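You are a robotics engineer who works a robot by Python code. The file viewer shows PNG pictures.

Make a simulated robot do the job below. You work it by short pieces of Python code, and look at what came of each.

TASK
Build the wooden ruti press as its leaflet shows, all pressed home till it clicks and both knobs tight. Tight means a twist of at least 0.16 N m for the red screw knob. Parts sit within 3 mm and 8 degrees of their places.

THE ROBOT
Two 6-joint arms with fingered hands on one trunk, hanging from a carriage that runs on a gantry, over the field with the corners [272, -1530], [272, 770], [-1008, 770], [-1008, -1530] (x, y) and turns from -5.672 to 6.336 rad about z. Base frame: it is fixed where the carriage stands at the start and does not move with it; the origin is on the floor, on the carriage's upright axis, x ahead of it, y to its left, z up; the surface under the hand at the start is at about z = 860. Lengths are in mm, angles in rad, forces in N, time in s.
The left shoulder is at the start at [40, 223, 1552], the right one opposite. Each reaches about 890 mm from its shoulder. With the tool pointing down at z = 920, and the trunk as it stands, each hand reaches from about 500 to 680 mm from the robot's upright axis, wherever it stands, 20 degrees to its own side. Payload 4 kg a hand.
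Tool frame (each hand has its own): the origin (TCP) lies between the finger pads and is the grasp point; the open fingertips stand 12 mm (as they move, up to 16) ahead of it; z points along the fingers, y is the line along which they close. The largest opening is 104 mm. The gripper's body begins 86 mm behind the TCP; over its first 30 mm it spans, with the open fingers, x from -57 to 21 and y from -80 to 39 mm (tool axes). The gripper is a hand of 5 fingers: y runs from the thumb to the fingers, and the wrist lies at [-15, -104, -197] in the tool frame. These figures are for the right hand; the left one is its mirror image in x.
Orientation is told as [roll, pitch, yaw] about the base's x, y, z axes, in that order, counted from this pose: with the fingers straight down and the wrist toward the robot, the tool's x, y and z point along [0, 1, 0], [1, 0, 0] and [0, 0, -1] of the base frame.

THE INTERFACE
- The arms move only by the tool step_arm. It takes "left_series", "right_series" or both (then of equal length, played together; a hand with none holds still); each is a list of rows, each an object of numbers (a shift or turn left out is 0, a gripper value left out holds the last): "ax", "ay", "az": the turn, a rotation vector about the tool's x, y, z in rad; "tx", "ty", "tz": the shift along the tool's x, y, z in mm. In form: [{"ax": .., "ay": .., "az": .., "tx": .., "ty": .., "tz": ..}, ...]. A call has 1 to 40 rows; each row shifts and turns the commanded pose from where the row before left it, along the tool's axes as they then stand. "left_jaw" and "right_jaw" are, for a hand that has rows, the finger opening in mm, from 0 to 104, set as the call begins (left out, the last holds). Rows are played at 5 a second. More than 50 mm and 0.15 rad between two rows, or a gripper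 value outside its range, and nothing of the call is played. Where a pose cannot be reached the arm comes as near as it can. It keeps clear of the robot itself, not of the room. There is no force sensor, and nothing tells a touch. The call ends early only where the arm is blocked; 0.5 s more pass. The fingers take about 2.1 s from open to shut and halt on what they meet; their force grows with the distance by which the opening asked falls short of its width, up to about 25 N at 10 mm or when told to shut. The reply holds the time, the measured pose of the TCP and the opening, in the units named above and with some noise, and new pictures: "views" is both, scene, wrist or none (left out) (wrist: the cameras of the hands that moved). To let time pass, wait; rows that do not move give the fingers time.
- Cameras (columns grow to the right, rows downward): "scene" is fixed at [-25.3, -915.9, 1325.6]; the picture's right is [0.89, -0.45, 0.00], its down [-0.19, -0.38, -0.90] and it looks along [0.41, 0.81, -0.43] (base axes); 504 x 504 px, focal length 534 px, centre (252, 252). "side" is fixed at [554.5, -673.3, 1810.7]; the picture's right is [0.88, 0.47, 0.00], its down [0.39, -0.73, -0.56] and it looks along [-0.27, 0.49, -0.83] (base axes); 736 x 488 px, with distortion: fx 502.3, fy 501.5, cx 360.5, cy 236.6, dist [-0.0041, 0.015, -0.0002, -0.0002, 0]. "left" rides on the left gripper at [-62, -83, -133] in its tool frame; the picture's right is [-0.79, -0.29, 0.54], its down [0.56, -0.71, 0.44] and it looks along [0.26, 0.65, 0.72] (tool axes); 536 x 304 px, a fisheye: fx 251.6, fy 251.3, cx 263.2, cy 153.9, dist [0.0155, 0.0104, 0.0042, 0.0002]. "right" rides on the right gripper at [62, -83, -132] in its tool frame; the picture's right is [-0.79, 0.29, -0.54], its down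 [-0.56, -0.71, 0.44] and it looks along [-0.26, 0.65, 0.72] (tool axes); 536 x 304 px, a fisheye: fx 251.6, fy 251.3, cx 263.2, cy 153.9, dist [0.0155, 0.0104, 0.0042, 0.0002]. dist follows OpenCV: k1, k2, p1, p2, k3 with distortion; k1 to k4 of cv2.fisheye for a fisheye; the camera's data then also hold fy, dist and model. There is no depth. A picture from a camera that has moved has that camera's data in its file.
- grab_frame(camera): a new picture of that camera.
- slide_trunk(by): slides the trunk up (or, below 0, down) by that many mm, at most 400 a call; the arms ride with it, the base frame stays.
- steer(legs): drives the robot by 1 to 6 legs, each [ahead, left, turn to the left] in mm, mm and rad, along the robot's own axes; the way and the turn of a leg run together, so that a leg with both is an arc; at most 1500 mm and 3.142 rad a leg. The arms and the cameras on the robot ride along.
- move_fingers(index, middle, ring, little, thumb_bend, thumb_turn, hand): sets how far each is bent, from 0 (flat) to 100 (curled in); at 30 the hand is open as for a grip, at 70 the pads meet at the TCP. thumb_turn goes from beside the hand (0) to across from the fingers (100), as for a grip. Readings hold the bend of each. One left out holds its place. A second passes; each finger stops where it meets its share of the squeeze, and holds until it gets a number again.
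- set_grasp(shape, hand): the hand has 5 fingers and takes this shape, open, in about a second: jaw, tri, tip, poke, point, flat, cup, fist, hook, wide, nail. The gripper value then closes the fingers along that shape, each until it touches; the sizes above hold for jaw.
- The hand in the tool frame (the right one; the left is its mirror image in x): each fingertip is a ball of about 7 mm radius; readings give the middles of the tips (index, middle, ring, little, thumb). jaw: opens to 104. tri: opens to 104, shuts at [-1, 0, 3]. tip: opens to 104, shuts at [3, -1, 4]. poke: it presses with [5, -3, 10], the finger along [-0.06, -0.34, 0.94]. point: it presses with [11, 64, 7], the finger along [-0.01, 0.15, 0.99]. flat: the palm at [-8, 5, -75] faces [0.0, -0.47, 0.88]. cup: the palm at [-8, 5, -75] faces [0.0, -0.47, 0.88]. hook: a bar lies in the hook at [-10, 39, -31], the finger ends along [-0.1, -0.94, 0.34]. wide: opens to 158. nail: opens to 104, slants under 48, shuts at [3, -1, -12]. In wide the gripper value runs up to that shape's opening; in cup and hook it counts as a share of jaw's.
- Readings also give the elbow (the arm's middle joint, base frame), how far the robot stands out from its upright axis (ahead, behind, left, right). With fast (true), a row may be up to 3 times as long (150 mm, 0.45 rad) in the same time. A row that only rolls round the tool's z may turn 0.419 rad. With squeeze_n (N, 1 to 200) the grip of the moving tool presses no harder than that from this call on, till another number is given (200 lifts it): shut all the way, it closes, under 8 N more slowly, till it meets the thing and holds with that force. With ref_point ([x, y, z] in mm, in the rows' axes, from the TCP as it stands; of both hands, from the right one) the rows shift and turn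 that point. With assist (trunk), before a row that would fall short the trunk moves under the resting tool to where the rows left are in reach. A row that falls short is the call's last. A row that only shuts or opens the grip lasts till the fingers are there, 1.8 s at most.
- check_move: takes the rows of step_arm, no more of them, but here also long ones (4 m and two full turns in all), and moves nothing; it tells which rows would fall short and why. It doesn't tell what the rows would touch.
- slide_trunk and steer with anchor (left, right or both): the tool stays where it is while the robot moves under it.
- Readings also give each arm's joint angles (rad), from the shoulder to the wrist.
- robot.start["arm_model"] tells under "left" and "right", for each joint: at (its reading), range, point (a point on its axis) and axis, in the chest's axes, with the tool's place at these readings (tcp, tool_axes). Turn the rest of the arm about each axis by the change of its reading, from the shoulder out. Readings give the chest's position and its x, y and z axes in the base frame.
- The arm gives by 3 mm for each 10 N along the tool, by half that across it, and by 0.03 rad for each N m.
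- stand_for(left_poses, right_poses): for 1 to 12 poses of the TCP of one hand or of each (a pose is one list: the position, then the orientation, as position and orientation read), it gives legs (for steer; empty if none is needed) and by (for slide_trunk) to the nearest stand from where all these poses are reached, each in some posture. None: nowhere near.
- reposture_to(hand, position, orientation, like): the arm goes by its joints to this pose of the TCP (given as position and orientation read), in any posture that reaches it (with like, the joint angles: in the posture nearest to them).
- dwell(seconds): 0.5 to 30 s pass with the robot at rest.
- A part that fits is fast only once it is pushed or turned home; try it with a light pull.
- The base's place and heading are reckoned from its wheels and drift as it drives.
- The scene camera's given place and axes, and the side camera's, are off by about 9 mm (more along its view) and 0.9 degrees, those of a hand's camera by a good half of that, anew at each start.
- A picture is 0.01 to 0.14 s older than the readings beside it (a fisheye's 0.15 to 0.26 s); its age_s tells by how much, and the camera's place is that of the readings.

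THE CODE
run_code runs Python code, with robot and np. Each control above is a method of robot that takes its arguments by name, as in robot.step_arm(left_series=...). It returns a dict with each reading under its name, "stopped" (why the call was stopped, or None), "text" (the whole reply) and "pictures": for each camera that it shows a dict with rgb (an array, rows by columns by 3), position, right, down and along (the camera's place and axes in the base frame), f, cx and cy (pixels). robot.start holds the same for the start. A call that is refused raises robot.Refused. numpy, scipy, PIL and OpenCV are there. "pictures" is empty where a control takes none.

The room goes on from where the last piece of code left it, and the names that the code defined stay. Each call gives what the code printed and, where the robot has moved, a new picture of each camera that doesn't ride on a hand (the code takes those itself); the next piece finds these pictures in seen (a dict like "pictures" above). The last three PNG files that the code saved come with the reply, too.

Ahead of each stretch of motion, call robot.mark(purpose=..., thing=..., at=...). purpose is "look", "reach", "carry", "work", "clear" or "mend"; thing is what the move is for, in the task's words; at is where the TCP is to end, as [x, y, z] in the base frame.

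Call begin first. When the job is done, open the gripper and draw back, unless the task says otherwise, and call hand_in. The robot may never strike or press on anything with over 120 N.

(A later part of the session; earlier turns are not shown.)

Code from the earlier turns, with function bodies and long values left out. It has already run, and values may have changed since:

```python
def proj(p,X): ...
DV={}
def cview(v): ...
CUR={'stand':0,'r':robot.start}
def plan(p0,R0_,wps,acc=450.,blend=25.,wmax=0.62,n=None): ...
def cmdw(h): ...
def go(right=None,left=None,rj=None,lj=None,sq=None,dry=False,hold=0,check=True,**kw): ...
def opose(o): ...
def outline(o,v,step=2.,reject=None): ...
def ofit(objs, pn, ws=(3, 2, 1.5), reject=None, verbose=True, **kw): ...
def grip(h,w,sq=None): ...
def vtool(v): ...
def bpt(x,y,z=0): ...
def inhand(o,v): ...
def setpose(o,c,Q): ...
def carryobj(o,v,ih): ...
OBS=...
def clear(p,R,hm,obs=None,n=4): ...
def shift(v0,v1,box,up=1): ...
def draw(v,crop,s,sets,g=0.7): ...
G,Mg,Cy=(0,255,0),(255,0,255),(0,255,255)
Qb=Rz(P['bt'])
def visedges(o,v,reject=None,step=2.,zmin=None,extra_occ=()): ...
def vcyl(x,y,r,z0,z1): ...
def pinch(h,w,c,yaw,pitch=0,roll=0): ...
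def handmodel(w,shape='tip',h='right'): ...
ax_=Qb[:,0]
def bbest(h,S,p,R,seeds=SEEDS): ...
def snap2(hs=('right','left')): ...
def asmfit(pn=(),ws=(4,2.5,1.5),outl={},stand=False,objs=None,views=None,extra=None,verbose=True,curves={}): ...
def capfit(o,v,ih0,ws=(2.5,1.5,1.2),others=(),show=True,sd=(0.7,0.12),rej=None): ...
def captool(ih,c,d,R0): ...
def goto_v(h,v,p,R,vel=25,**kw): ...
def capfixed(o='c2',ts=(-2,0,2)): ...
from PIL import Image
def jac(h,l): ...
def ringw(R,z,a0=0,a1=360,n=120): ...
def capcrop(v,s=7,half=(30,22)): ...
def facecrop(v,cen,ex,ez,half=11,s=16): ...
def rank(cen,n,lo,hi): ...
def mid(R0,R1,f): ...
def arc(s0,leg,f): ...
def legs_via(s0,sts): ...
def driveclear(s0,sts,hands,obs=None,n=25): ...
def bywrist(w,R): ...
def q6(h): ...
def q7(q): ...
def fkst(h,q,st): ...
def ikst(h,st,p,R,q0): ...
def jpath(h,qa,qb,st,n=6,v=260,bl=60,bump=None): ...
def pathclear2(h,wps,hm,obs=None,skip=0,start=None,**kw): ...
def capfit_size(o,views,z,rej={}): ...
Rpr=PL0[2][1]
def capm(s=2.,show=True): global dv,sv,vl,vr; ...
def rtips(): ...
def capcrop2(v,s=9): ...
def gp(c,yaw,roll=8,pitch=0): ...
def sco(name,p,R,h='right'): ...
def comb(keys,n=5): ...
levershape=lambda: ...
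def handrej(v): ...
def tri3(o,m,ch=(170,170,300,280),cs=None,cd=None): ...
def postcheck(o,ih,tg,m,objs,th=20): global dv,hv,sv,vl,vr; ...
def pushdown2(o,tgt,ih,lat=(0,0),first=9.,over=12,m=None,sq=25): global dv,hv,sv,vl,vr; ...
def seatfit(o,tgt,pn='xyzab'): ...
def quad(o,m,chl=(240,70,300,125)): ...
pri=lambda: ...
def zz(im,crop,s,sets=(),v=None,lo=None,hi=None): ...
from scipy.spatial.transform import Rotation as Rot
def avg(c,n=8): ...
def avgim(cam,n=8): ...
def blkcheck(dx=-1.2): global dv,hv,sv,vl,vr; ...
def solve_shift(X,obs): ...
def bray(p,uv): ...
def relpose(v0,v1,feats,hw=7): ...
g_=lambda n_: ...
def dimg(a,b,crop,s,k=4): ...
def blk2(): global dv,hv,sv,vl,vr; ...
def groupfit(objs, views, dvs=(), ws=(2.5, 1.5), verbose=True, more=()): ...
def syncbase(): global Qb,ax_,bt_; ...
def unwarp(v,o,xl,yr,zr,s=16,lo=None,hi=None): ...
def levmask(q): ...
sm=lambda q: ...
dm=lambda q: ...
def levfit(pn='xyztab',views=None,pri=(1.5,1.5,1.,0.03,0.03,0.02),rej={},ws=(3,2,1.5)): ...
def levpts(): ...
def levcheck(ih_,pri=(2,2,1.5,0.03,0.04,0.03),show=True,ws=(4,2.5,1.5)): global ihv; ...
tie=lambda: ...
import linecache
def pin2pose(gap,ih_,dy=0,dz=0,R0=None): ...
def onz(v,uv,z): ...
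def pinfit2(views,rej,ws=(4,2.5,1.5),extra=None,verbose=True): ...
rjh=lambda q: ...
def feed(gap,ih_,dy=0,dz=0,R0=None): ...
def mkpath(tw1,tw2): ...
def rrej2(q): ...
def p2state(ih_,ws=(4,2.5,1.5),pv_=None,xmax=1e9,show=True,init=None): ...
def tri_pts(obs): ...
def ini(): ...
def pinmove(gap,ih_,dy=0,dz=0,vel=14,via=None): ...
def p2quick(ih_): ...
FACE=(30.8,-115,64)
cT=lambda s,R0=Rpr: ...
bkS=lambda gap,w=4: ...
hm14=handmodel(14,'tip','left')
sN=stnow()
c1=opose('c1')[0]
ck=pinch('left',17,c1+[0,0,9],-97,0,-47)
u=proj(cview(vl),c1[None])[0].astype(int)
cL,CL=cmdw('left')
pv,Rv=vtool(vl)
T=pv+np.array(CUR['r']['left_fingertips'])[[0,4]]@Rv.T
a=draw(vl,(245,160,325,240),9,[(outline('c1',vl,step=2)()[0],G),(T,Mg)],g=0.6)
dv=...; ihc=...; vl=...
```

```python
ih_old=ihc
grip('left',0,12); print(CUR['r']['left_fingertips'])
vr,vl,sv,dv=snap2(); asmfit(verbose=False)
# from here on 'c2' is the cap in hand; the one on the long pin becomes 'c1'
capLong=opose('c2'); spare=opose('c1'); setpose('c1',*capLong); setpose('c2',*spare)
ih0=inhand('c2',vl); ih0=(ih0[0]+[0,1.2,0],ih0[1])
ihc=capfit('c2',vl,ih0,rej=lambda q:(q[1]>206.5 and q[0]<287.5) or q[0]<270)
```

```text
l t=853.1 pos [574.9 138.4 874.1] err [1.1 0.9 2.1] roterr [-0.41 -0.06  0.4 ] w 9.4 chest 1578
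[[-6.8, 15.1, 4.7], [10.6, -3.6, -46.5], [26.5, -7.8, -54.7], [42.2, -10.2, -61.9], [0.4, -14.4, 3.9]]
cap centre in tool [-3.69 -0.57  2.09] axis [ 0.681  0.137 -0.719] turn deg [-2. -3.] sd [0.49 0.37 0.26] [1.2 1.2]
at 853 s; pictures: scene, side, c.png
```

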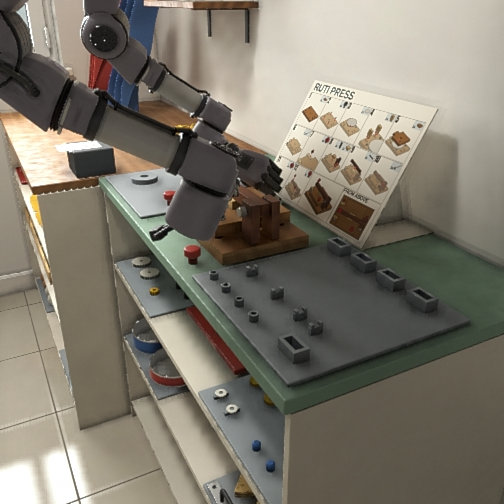

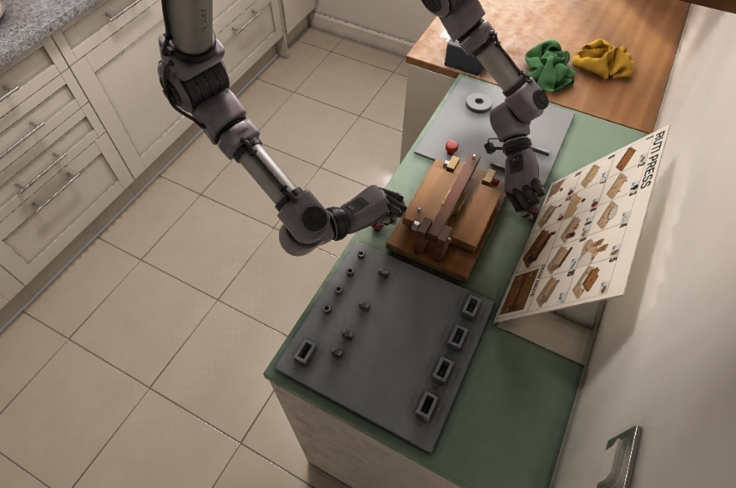

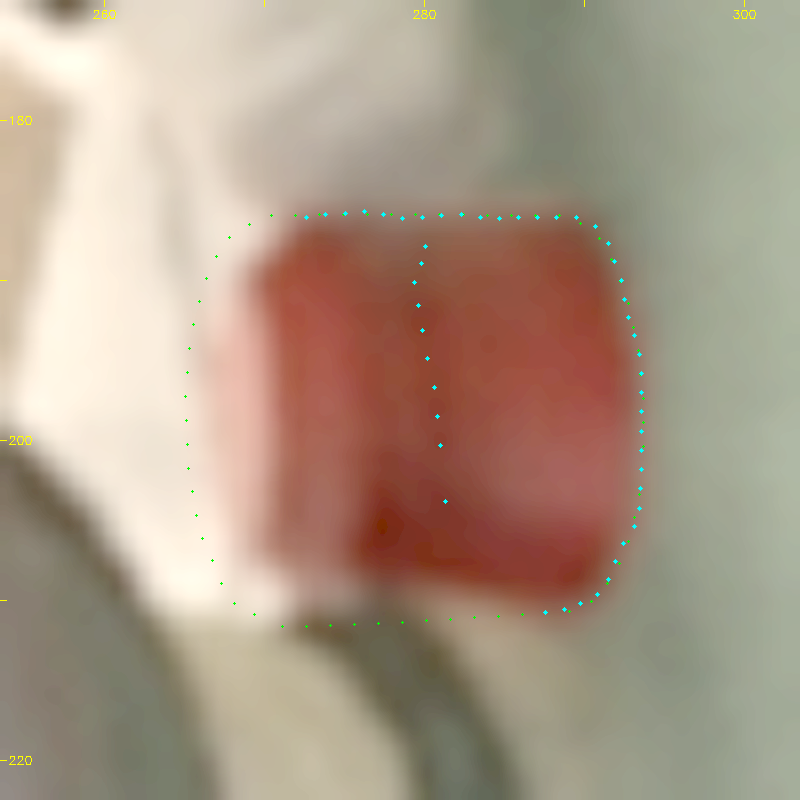

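```python
a0=ihc[1][:,2]*0.5+ih0[1][:,2]*0.5; a0/=np.linalg.norm(a0); ihc=(ihc[0]+8.8*ihc[1][:,2]-8.8*a0,Rot.align_vectors([a0],[ihc[1][:,2]])[0].as_matrix()@ihc[1])
OBS['cap1']=vcyl(0,0,1,0,1)
cL,CL=cmdw('left'); cR,CR=cmdw('right'); eL=vtool(vl)[0]-cL; eR=vtool(vr)[0]-cR; print(eL.round(1),eR.round(1))
pT,RT=captool(ihc,bpt(30.8+17,-115,64),ax_,Rpr); print(pT.round(1),bbest('left',np.array([sN],float),pT,RT))
wl=[(cL+[-3,-2,50],CL,90,20),(np.array([535,70,985.]),mid(CL,RT,0.35),170,40),(pT+[28,30,30],mid(CL,RT,0.9),170,20),(pT+[5,0,0],RT,90,4),(pT,RT,30)]
q=q6('left'); L_=[]
for p_,R_ in plan(cL,CL,wl,n=30): q,E=ikst('left',sN,p_,R_,q); L_.append(np.r_[q,E])
L_=np.array(L_); print(L_[:,6].max().round(1),L_[:,4].max().round(2),L_[:,1].min().round(2),L_[:,5].min().round(2))
pb=bkS(3); wr=[(pb[0]+[-6,0,5]-eR*[0,1,0.5],pb[1],30,4),(pb[0]-eR*[0,1,0.5],pb[1],10,1),(bkS(-2)[0]-eR*[0,1,0.5],pb[1],4)]
print(pathclear2('left',wl,hm14,skip=3),pathclear2('right',wr,handmodel(4,'tri','right')))
print(pathclear2('left',wl,(np.array([ihc[0]+7*ihc[1][:,2]]),np.array([11.])),skip=8))
go(left=wl,right=wr,dry=True);
```

```text
[ 1.4 -0.3  0.8] [ 0.3  2.6 -2.7]
[470.8 -83.6 950.1] (array([0.124]), array([[ 0.315, -0.072,  0.79 ,  1.053, -1.55 , -1.181]]))
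0.3 -0.57 -0.07 -2.85
{'lid': (5.8, 3), 'table': (7.8, 3), 'leaf': (10.2, 3), 'rails': (13.5, 3), 'pin2': (13.6, 79)} {'pin2': (-6.9, 79), 'o1': (10.8, 79), 'lever': (30.2, 79), 'lid': (33.6, 43), 'stud2': (45.5, 79)}
{'pin2': (6.8, 79), 'o2': (13.0, 79), 'leaf': (21.6, 8), 'table': (25.4, 8), 'lever': (31.8, 79)}
20 rows every row is in reach
left fingertips at the last pose, as now bent (base frame): [[466.0, -97.0, 955.0], [511.0, -65.0, 973.0], [528.0, -61.0, 966.0], [543.0, -57.0, 959.0], [467.0, -69.0, 944.0]]
right fingertips at the last pose, as now bent (base frame): [[347.0, -78.0, 948.0], [360.0, -86.0, 954.0], [338.0, -132.0, 992.0], [348.0, -144.0, 1001.0], [348.0, -96.0, 940.0]]
at 853 s; pictures: scene, side
```

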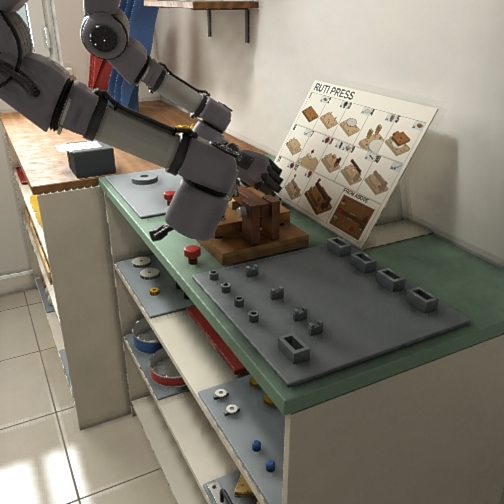

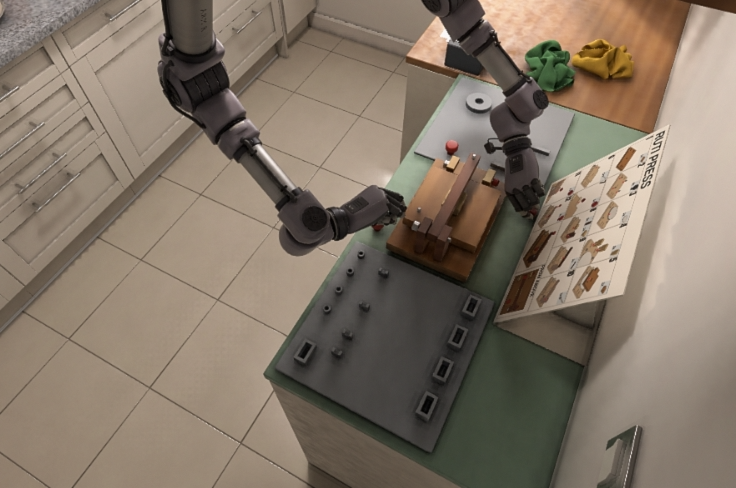

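```python
wl[0]=(cL+[2,0,50],CL,90,20); prev=(vr,vl,sv,dv)
robot.mark(purpose='carry',thing='red cap',at=[float(x) for x in pT])
go(left=wl,right=wr)
def st9(fit=True):
    global vr,vl,sv,dv,ihc
    vr,vl,sv,dv=snap2(); asmfit(verbose=False); carryobj('c2',vl,ihc)
    pv,Rv=vtool(vl); T=pv+np.array(CUR['r']['left_fingertips'])[[0,4]]@Rv.T; print('tips',((T-bpt(*FACE))@Qb).round(1).tolist(),'errL',(pv-cmdw('left')[0]).round(1),'errR',(vtool(vr)[0]-cmdw('right')[0]).round(1),DV[vl][:3].round(1)); rtips()
    ih=capfit('c2',vl,ihc,show=False,rej=lambda q:(q[1]>206.5 and q[0]<287.5) or q[0]<270) if fit else ihc
    c,Q=opose('c2'); print('mouth',((c-bpt(*FACE))@Qb).round(2),'axis',(Qb.T@Q[:,2]).round(3))
    setpose('n2',bpt(-30.8,-115,63.7),Qb)
    S2=lambda v_:[(outline('c2',v_,step=1.5)()[0],G),(outline('n2',v_,step=1.5)()[0],Cy),(visedges('o2',v_)()[0],Mg)]
    a=draw(vl,(250,165,370,245),12,S2(vl),g=0.6); b=draw(dv,(405,208,477,252),10,S2(dv)); d_=draw(sv,(230,185,302,229),10,S2(sv))
    Image.fromarray(np.vstack([a,np.hstack([b,d_])])).save('a.png'); print('scene shift',shift(prev[2],sv,(255,235,305,262)),'side',shift(prev[3],dv,(420,255,480,285))); return ih
ih2=st9()
```

```text
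r t=858.3 pos [348.3 -89.5 946.5] err [-0.4  2.  -4.3] roterr [ 0.1  -0.01  0.24] w 4.8 chest 1578
l t=858.3 pos [472.7 -80.8 949.1] err [ 1.9  2.8 -1. ] roterr [ 0.03 -0.28  0.18] w 13.0 chest 1578
tips [[27.5, -10.8, 3.6], [30.9, 13.6, -7.6]] errL [ 3.3  3.3 -0.9] errR [-0.1  2.6 -3.2] [ 1.4  0.  -0.5]
right tips [[-62.5, 6.6, -3.0], [-49.6, -1.0, 1.9], [-61.5, -11.4, -11.9]] [-10.0, 8.4, 3.9]
cap centre in tool [-2.79  0.27  1.39] axis [ 0.675  0.147 -0.723] turn deg [-0.4 -1.9] sd [0.28 0.5  0.41] [1.1 1.3]
mouth [21.56  2.36 -1.17] axis [0.999 0.021 0.032]
scene shift [ 0.05  0.05  1.08 -1.49] side [ 0.03  0.07  1.06 -0.26]
at 858 s; pictures: scene, side, a.png
```

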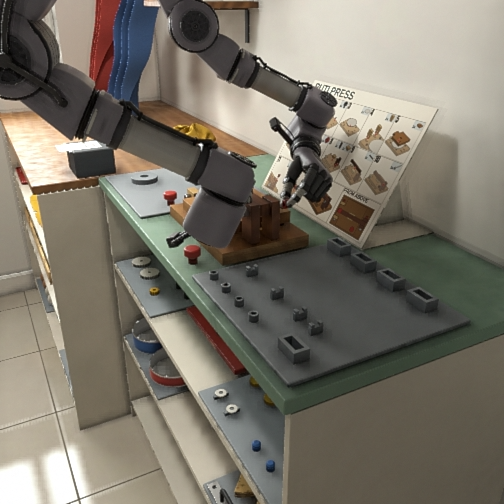

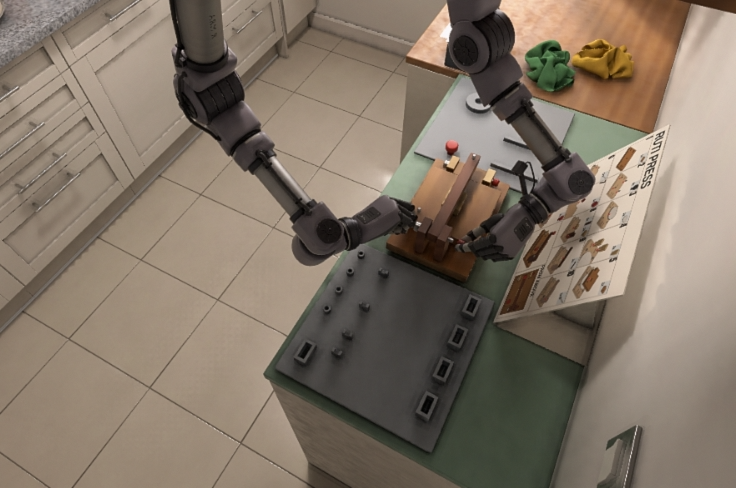

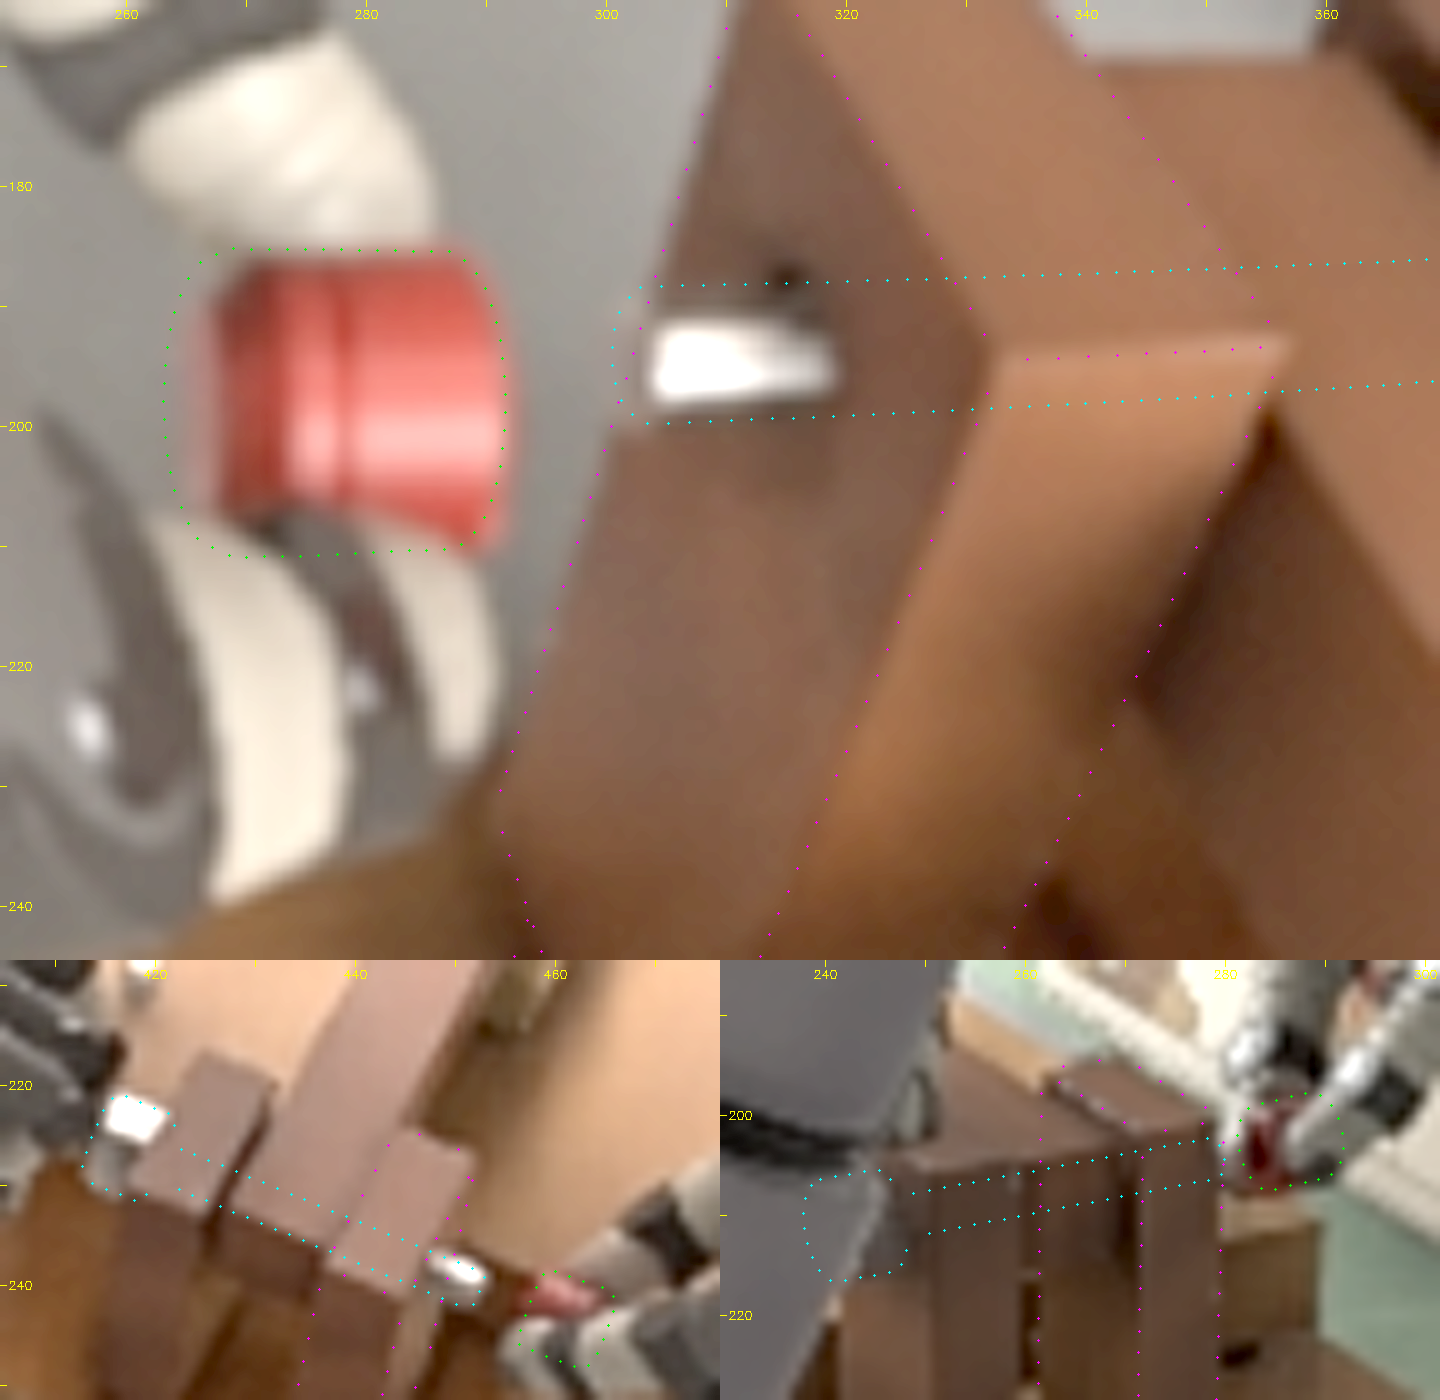

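```python
ihc=(ihc[0]*0.4+ih2[0]*0.6,Rot.align_vectors([ihc[1][:,2]*0.4+ih2[1][:,2]*0.6],[ih2[1][:,2]])[0].as_matrix()@ih2[1])
pv,Rv=vtool(vl); pT,RT=captool(ihc,bpt(30.8+14.5,-115,63.8),ax_,Rv); print((pT-pv).round(1),np.degrees(Rot.from_matrix(RT@Rv.T).as_rotvec()).round(1))
goto_v('left',vl,pT,RT,vel=12); prev=(vr,vl,sv,dv)
ih2=st9(); Image.open('a.png').save('b.png'); capfixed()
print((cview(vl)['position']-opose('c2')[0])@Qb)
```

```text
[-6.6 -2.9  0.6] [-0.   1.1 -0.9]
l t=859.7 pos [467.3 -84.6 950.3] err [ 3.   1.9 -0.4] roterr [ 0.08 -0.26  0.1 ] w 13.0 chest 1578
tips [[20.2, -13.7, 4.5], [23.8, 10.7, -6.7]] errL [ 2.8  3.1 -0.7] errR [-0.2  2.3 -2.8] [ 1.1  1.3 -0.6]
right tips [[-62.7, 6.3, -2.6], [-49.5, -1.3, 1.2], [-61.6, -11.7, -11.5]] [-9.8, 7.8, 4.9]
cap centre in tool [-2.87  0.22  1.49] axis [ 0.69   0.149 -0.708] turn deg [-0.1  0.5] sd [0.29 0.51 0.41] [1.1 1.4]
mouth [14.35 -0.33  0.07] axis [ 1.    -0.003 -0.009]
scene shift [0.05 0.03 0.99 0.81] side [0.06 0.03 0.98 0.63]
[ 56.998 119.358 107.595]
at 860 s; pictures: scene, side, b.png, a.png
```

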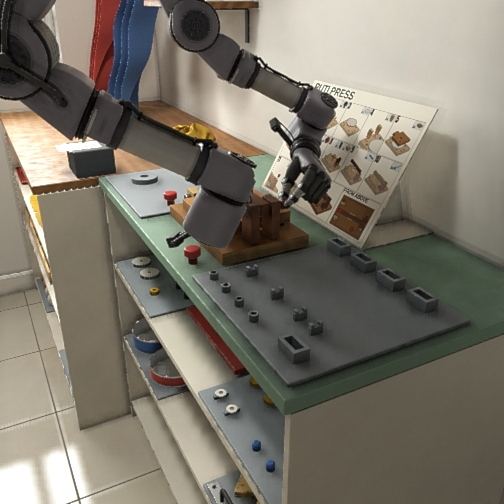

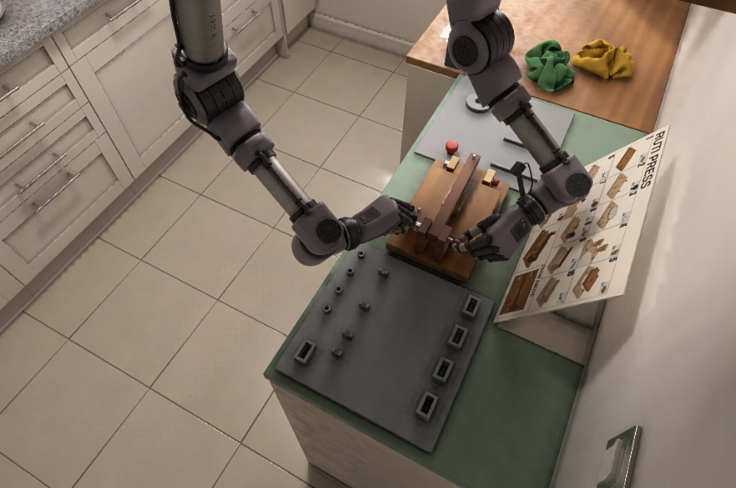

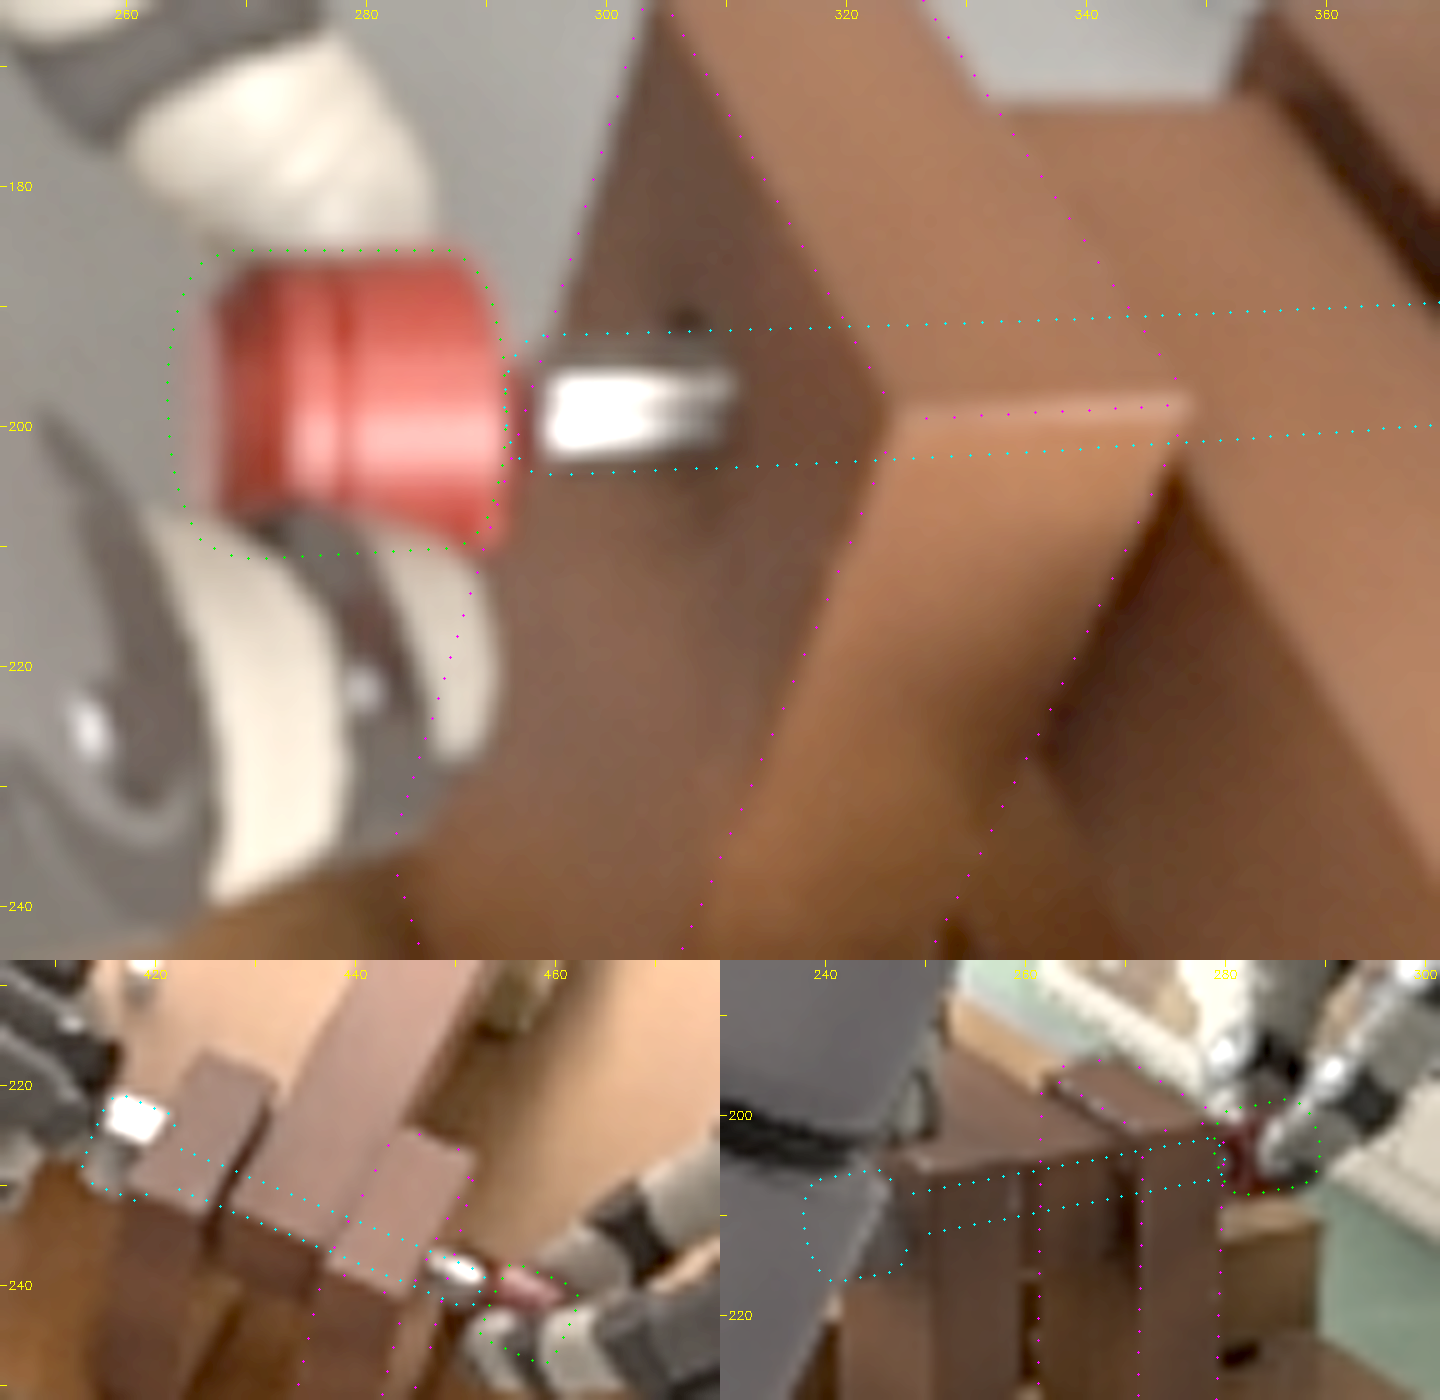

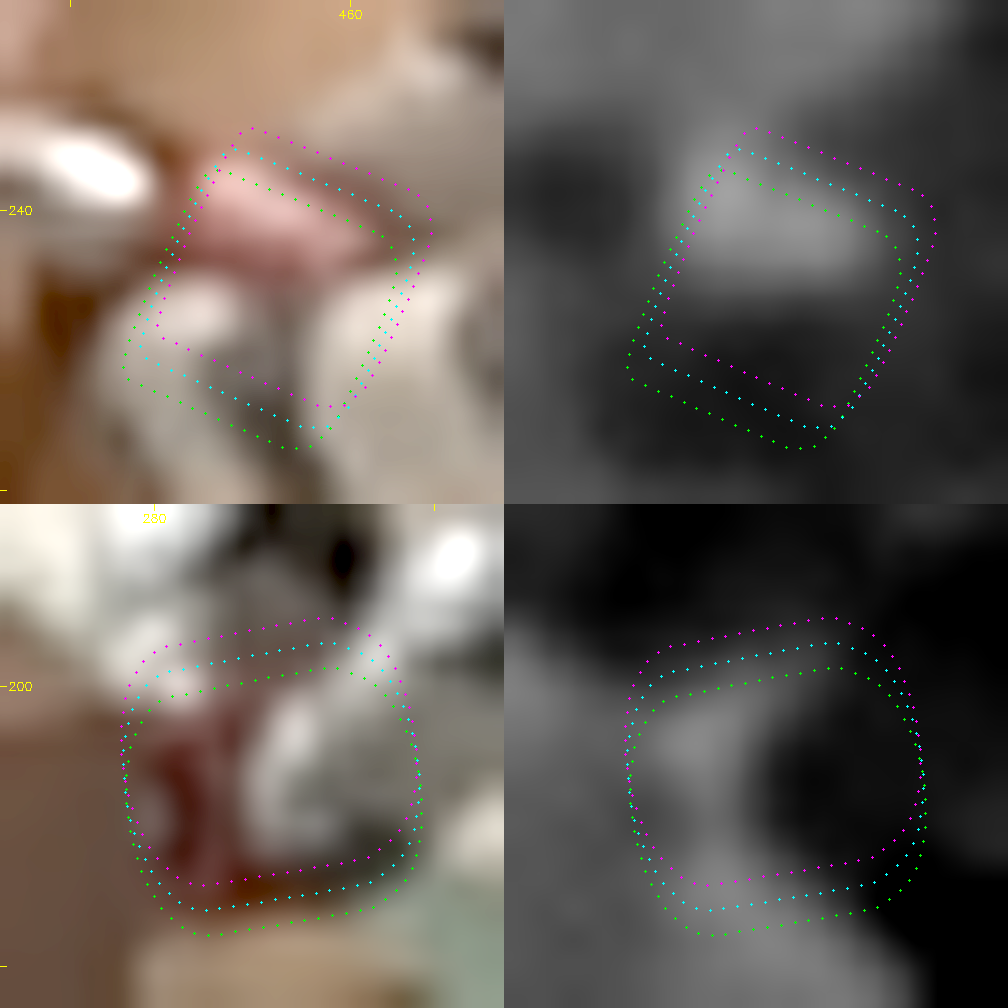

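```python
ihc=ih2; cL,CL=cmdw('left')
robot.mark(purpose='work',thing='red cap',at=[float(x) for x in cL-12*ax_])
go(left=[(cL+Qb@[-1.5,0.7,0.4],CL,6,0.5),(cL+Qb@[-10.5,0.7,0.4],CL,10)])
prev=(vr,vl,sv,dv); x=capm(4.0); rtips()
def side2(vs):
    Image.fromarray(np.hstack([draw(v_,(405,212,477,252),10,[(outline('n2',v_,step=1.5)()[0],Cy)],g=0.6) for v_ in vs])).save('a.png')
side2([prev[3],dv])
```

```text
l t=861.5 pos [454.5 -84.  950.7] err [ 0.7  1.9 -0.4] roterr [ 0.14 -0.25  0.1 ] w 12.9 chest 1578
tips [[10.2, -12.4, 4.6], [13.4, 11.3, -6.3]] errL [ 2.9  3.  -0.6] errR [-0.1  2.3 -3.3]
cap mouth [ 3.74 -0.12 -0.25]
scene shift [ 0.05  0.05  1.01 -0.76] side [0.05 0.05 0.99 0.32]
right tips [[-62.5, 6.3, -3.1], [-49.4, -1.8, 2.4], [-61.4, -11.7, -12.0]] [-10.5, 8.4, 3.4]
at 862 s; pictures: scene, side, b.png, a.png
```

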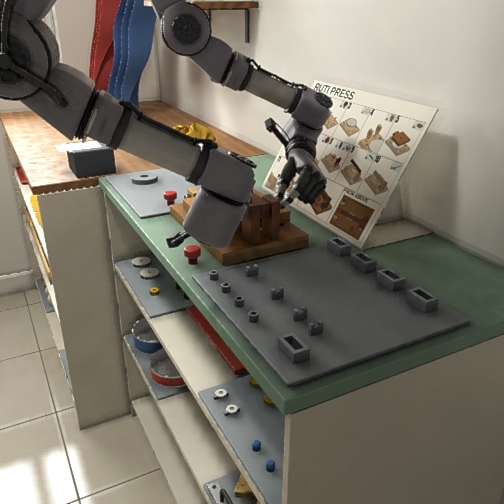

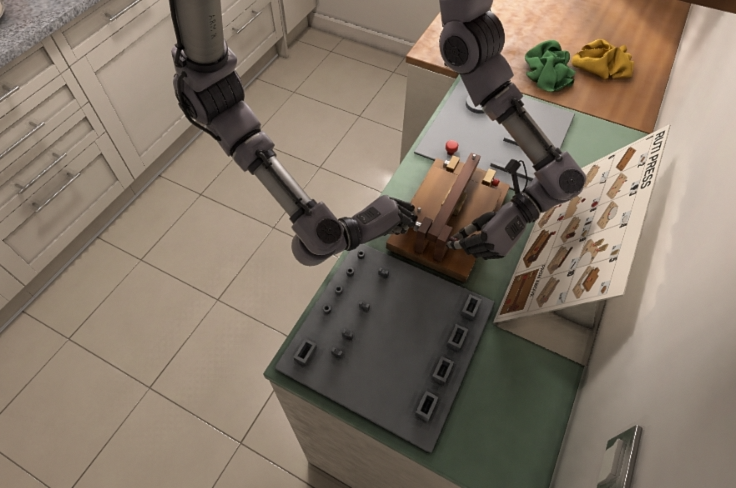

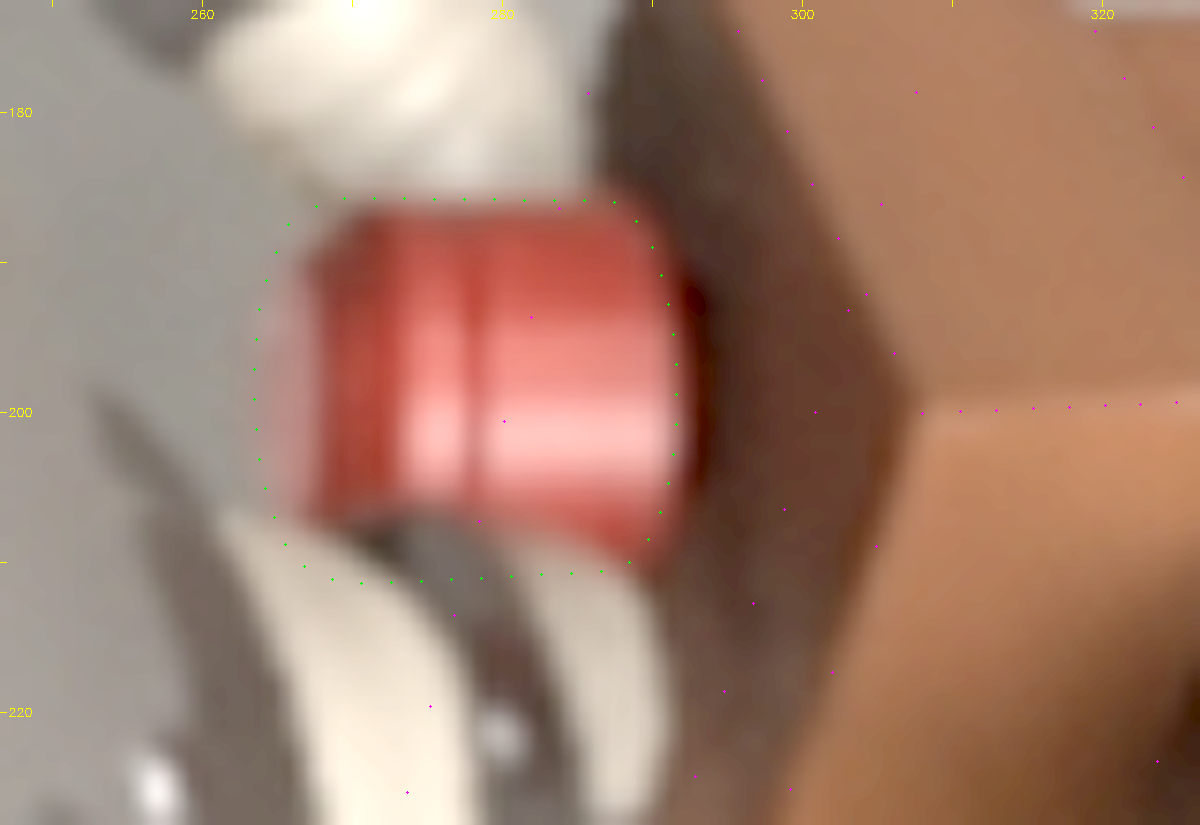

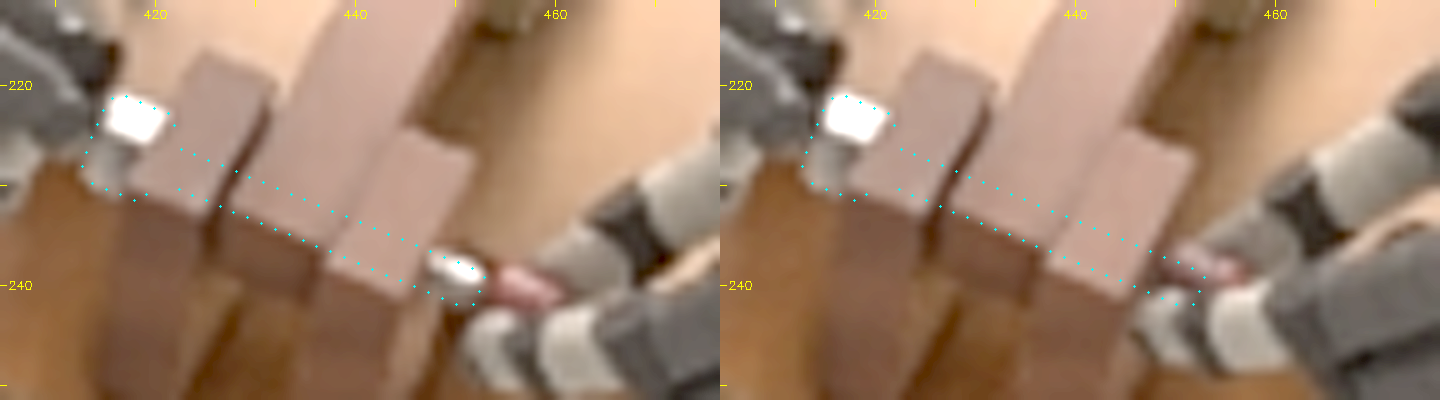

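```python
n0L=cmdw('left'); n0R=cmdw('right'); prev=(vr,vl,sv,dv); vB=prev
go(left=[(n0L[0]-2.6*ax_,n0L[1],8,1),(n0L[0]-11.5*ax_,n0L[1],9)],right=[(n0R[0]+1.2*ax_,n0R[1],3.7,0.3),(n0R[0]+7.2*ax_,n0R[1],6.1)],hold=2,sq=25)
x=capm(1.6); rtips(); side2([prev[3],dv])
```

```text
r t=863.6 pos [348.7 -89.3 946.8] err [-7.2  2.1 -4. ] roterr [0.22 0.47 0.68] w 4.1 chest 1578
l t=863.6 pos [453.5 -86.  951.5] err [11.2  0.   0.4] roterr [ 0.27 -1.02  1.2 ] w 10.4 chest 1578
tips [[8.9, -11.0, 4.2], [15.3, 7.9, -5.6]] errL [12.8  2.4  0.8] errR [-6.8  2.8 -2.8]
cap mouth [ 1.42 -0.24 -0.1 ]
scene shift [0.04 0.02 0.98 0.52] side [-0.02 -0.01  0.99  0.24]
right tips [[-62.1, 6.8, -2.6], [-49.8, -1.4, 2.6], [-60.9, -11.1, -11.5]] [-9.9, 7.9, 3.1]
at 864 s; pictures: scene, side, b.png, a.png
```

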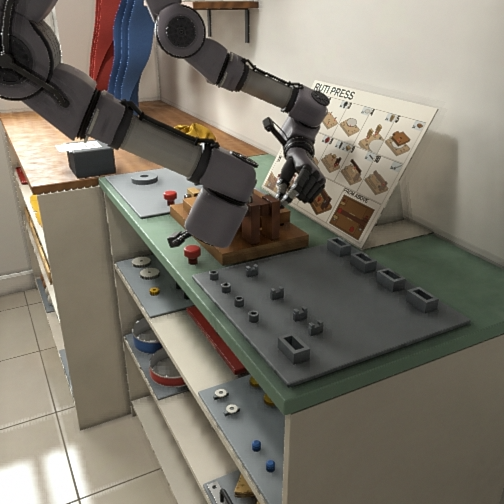

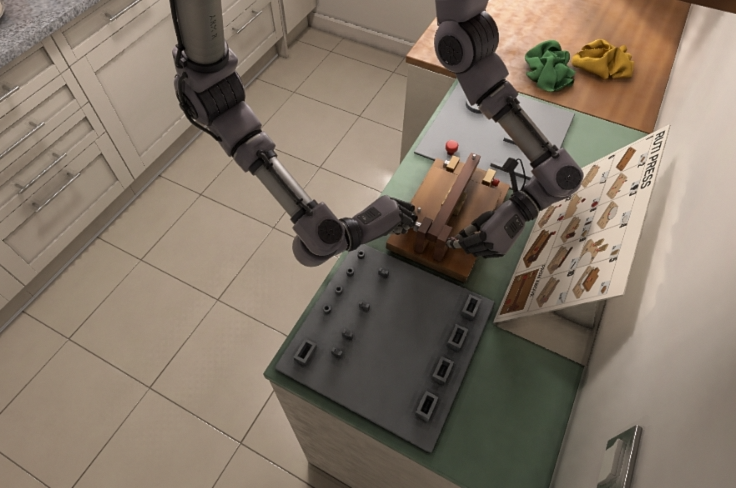

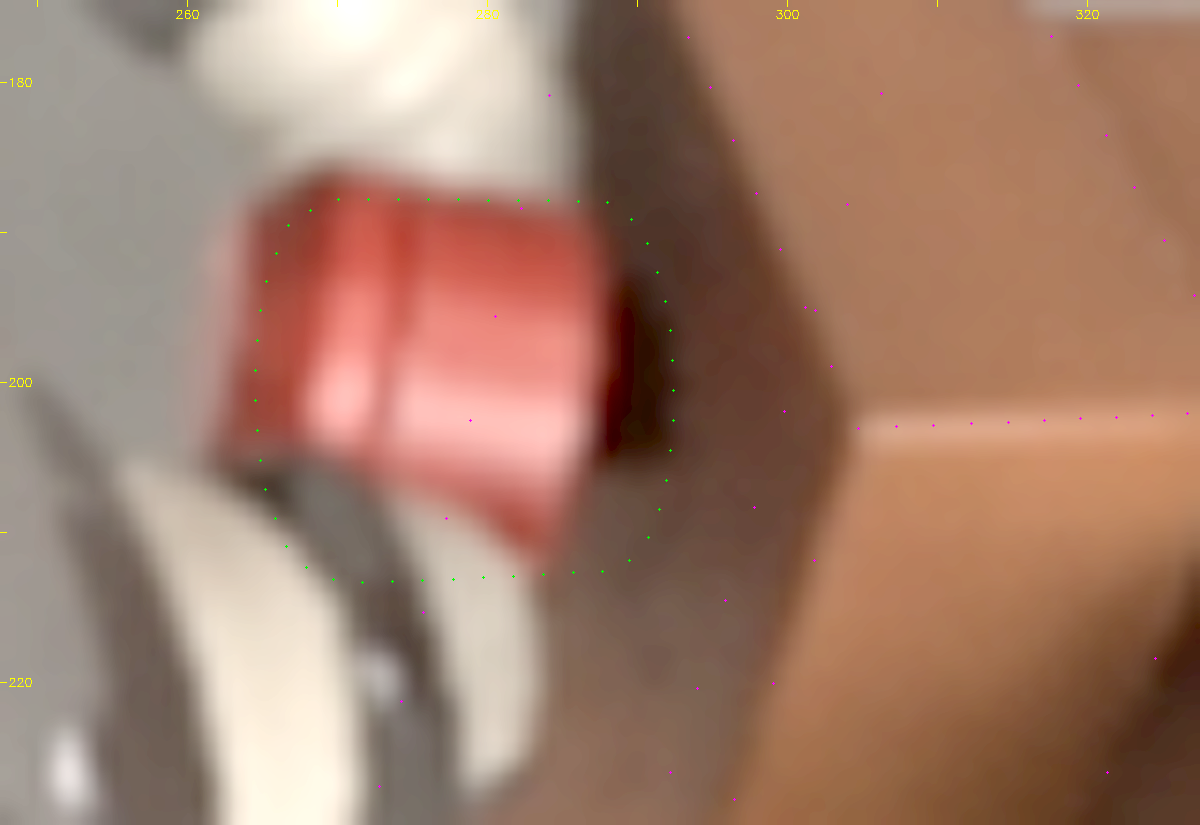

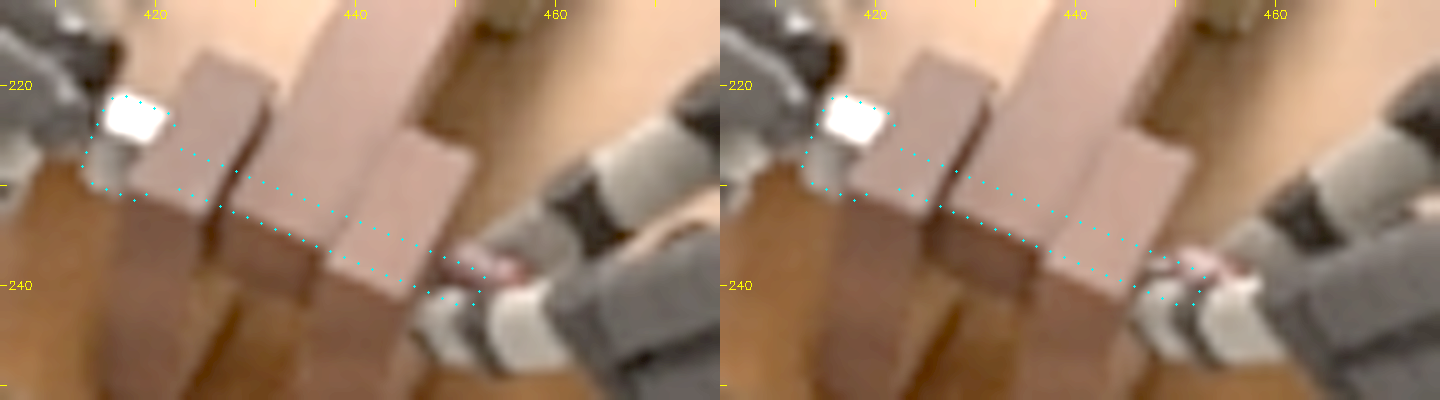

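```python
robot.mark(purpose='mend',thing='red cap',at=[float(x) for x in n0L[0]])
go(left=[(n0L[0]-1.0*ax_,n0L[1],20)],right=[(n0R[0]+1.2*ax_,n0R[1],12)],sq=10)
prev=(vr,vl,sv,dv); x=capm(5.5); rtips()
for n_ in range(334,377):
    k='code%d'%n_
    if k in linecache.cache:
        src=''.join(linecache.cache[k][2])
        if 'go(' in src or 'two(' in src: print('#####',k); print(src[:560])
```

```text
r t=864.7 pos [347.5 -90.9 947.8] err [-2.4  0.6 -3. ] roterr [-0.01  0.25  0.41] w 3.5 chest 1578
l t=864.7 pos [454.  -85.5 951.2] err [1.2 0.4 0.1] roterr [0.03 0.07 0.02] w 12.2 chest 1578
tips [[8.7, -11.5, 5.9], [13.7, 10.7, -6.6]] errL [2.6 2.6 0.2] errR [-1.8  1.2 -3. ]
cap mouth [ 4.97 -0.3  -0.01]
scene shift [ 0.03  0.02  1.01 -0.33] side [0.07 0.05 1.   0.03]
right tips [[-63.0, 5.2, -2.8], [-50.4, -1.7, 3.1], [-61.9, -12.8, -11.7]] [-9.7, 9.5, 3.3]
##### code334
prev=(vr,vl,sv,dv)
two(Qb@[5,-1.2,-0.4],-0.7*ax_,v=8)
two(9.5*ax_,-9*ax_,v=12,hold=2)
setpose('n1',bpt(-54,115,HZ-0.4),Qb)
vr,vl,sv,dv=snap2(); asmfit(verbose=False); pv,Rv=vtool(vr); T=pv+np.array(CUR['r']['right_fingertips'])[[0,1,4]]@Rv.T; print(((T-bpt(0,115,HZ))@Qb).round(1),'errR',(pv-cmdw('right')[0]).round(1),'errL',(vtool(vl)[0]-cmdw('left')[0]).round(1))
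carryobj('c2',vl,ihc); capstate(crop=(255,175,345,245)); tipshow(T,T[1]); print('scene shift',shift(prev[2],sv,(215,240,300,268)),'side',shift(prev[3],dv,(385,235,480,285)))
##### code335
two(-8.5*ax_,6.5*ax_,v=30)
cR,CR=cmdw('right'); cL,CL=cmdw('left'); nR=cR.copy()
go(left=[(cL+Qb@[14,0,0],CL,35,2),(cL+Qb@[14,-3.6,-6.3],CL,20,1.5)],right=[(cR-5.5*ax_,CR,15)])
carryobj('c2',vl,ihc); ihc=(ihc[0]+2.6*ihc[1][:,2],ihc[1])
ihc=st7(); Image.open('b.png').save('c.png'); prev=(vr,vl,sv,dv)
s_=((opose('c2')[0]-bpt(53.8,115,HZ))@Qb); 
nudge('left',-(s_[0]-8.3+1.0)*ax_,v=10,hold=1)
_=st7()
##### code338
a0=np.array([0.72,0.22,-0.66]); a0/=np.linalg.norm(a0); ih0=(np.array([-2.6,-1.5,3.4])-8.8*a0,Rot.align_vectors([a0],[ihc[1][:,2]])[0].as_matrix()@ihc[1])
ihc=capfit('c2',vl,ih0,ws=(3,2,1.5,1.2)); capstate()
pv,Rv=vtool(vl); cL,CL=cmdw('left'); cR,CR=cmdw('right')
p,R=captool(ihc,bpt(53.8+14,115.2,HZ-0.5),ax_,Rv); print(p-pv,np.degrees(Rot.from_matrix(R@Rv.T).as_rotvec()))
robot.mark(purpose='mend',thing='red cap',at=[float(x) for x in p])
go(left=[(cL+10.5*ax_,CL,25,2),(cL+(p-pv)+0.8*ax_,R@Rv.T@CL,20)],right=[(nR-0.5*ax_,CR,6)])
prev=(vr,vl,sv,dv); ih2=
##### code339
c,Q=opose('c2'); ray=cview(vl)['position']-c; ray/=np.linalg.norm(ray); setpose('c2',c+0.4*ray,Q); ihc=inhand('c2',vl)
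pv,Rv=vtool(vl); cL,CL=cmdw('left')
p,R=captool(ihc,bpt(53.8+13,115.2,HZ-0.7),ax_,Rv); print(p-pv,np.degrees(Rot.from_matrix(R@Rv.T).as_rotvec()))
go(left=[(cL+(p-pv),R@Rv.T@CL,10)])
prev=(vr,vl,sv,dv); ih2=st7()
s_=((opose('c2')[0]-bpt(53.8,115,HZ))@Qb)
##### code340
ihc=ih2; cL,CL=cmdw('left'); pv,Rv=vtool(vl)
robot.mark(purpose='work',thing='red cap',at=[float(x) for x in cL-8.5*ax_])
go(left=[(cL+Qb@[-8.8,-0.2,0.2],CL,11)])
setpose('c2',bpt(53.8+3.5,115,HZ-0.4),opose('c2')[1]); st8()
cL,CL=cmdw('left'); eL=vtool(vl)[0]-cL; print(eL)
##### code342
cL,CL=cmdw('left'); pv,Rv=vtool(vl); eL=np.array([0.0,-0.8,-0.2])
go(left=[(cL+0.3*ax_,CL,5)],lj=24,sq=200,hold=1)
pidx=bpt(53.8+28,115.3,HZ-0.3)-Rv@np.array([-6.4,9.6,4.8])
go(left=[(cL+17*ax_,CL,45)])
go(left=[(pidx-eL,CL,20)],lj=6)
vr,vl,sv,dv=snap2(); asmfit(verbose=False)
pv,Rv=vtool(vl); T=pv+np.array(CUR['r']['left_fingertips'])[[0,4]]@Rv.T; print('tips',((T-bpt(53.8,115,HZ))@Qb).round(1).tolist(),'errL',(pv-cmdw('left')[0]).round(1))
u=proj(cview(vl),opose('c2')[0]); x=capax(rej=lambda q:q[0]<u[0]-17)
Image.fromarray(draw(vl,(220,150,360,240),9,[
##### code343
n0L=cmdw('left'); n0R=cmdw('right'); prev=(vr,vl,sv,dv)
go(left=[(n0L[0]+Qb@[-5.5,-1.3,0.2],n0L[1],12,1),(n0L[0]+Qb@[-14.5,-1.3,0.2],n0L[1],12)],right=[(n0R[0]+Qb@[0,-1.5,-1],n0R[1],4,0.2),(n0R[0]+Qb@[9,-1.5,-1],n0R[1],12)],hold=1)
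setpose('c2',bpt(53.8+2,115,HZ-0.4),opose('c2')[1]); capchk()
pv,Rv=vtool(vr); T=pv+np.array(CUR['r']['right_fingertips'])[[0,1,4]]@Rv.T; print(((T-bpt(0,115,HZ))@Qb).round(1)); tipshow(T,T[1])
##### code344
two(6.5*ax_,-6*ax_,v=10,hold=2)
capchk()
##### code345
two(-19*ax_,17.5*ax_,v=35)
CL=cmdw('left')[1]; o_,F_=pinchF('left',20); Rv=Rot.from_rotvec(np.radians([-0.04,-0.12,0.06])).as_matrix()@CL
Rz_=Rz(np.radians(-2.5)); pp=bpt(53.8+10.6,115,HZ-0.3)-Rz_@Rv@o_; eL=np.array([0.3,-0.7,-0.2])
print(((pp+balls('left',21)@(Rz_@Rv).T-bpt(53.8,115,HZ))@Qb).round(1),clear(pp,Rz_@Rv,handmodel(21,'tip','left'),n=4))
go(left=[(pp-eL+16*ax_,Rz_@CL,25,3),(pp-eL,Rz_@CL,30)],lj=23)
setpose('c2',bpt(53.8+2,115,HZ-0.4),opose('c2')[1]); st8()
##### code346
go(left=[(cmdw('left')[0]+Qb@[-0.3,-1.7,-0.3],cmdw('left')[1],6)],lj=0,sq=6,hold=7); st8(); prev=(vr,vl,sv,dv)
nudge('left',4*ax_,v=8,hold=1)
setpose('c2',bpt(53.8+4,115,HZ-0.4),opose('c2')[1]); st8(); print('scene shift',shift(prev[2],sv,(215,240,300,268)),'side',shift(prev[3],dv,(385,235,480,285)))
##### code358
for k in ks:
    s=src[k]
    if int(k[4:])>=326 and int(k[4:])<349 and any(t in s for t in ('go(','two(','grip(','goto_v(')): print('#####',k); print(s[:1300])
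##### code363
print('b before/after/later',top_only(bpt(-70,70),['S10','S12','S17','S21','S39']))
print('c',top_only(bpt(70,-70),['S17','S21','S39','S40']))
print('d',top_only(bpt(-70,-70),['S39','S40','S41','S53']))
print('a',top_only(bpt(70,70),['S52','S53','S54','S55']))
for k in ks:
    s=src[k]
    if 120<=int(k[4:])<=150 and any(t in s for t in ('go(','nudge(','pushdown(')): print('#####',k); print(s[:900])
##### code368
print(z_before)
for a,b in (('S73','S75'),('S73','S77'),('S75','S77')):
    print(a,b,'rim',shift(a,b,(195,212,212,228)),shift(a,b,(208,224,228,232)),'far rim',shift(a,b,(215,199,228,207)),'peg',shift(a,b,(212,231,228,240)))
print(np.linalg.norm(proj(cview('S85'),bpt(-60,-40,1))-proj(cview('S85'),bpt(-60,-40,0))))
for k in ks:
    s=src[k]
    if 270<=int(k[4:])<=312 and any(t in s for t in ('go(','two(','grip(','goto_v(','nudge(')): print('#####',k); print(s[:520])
at 865 s; pictures: scene, side, b.png
```

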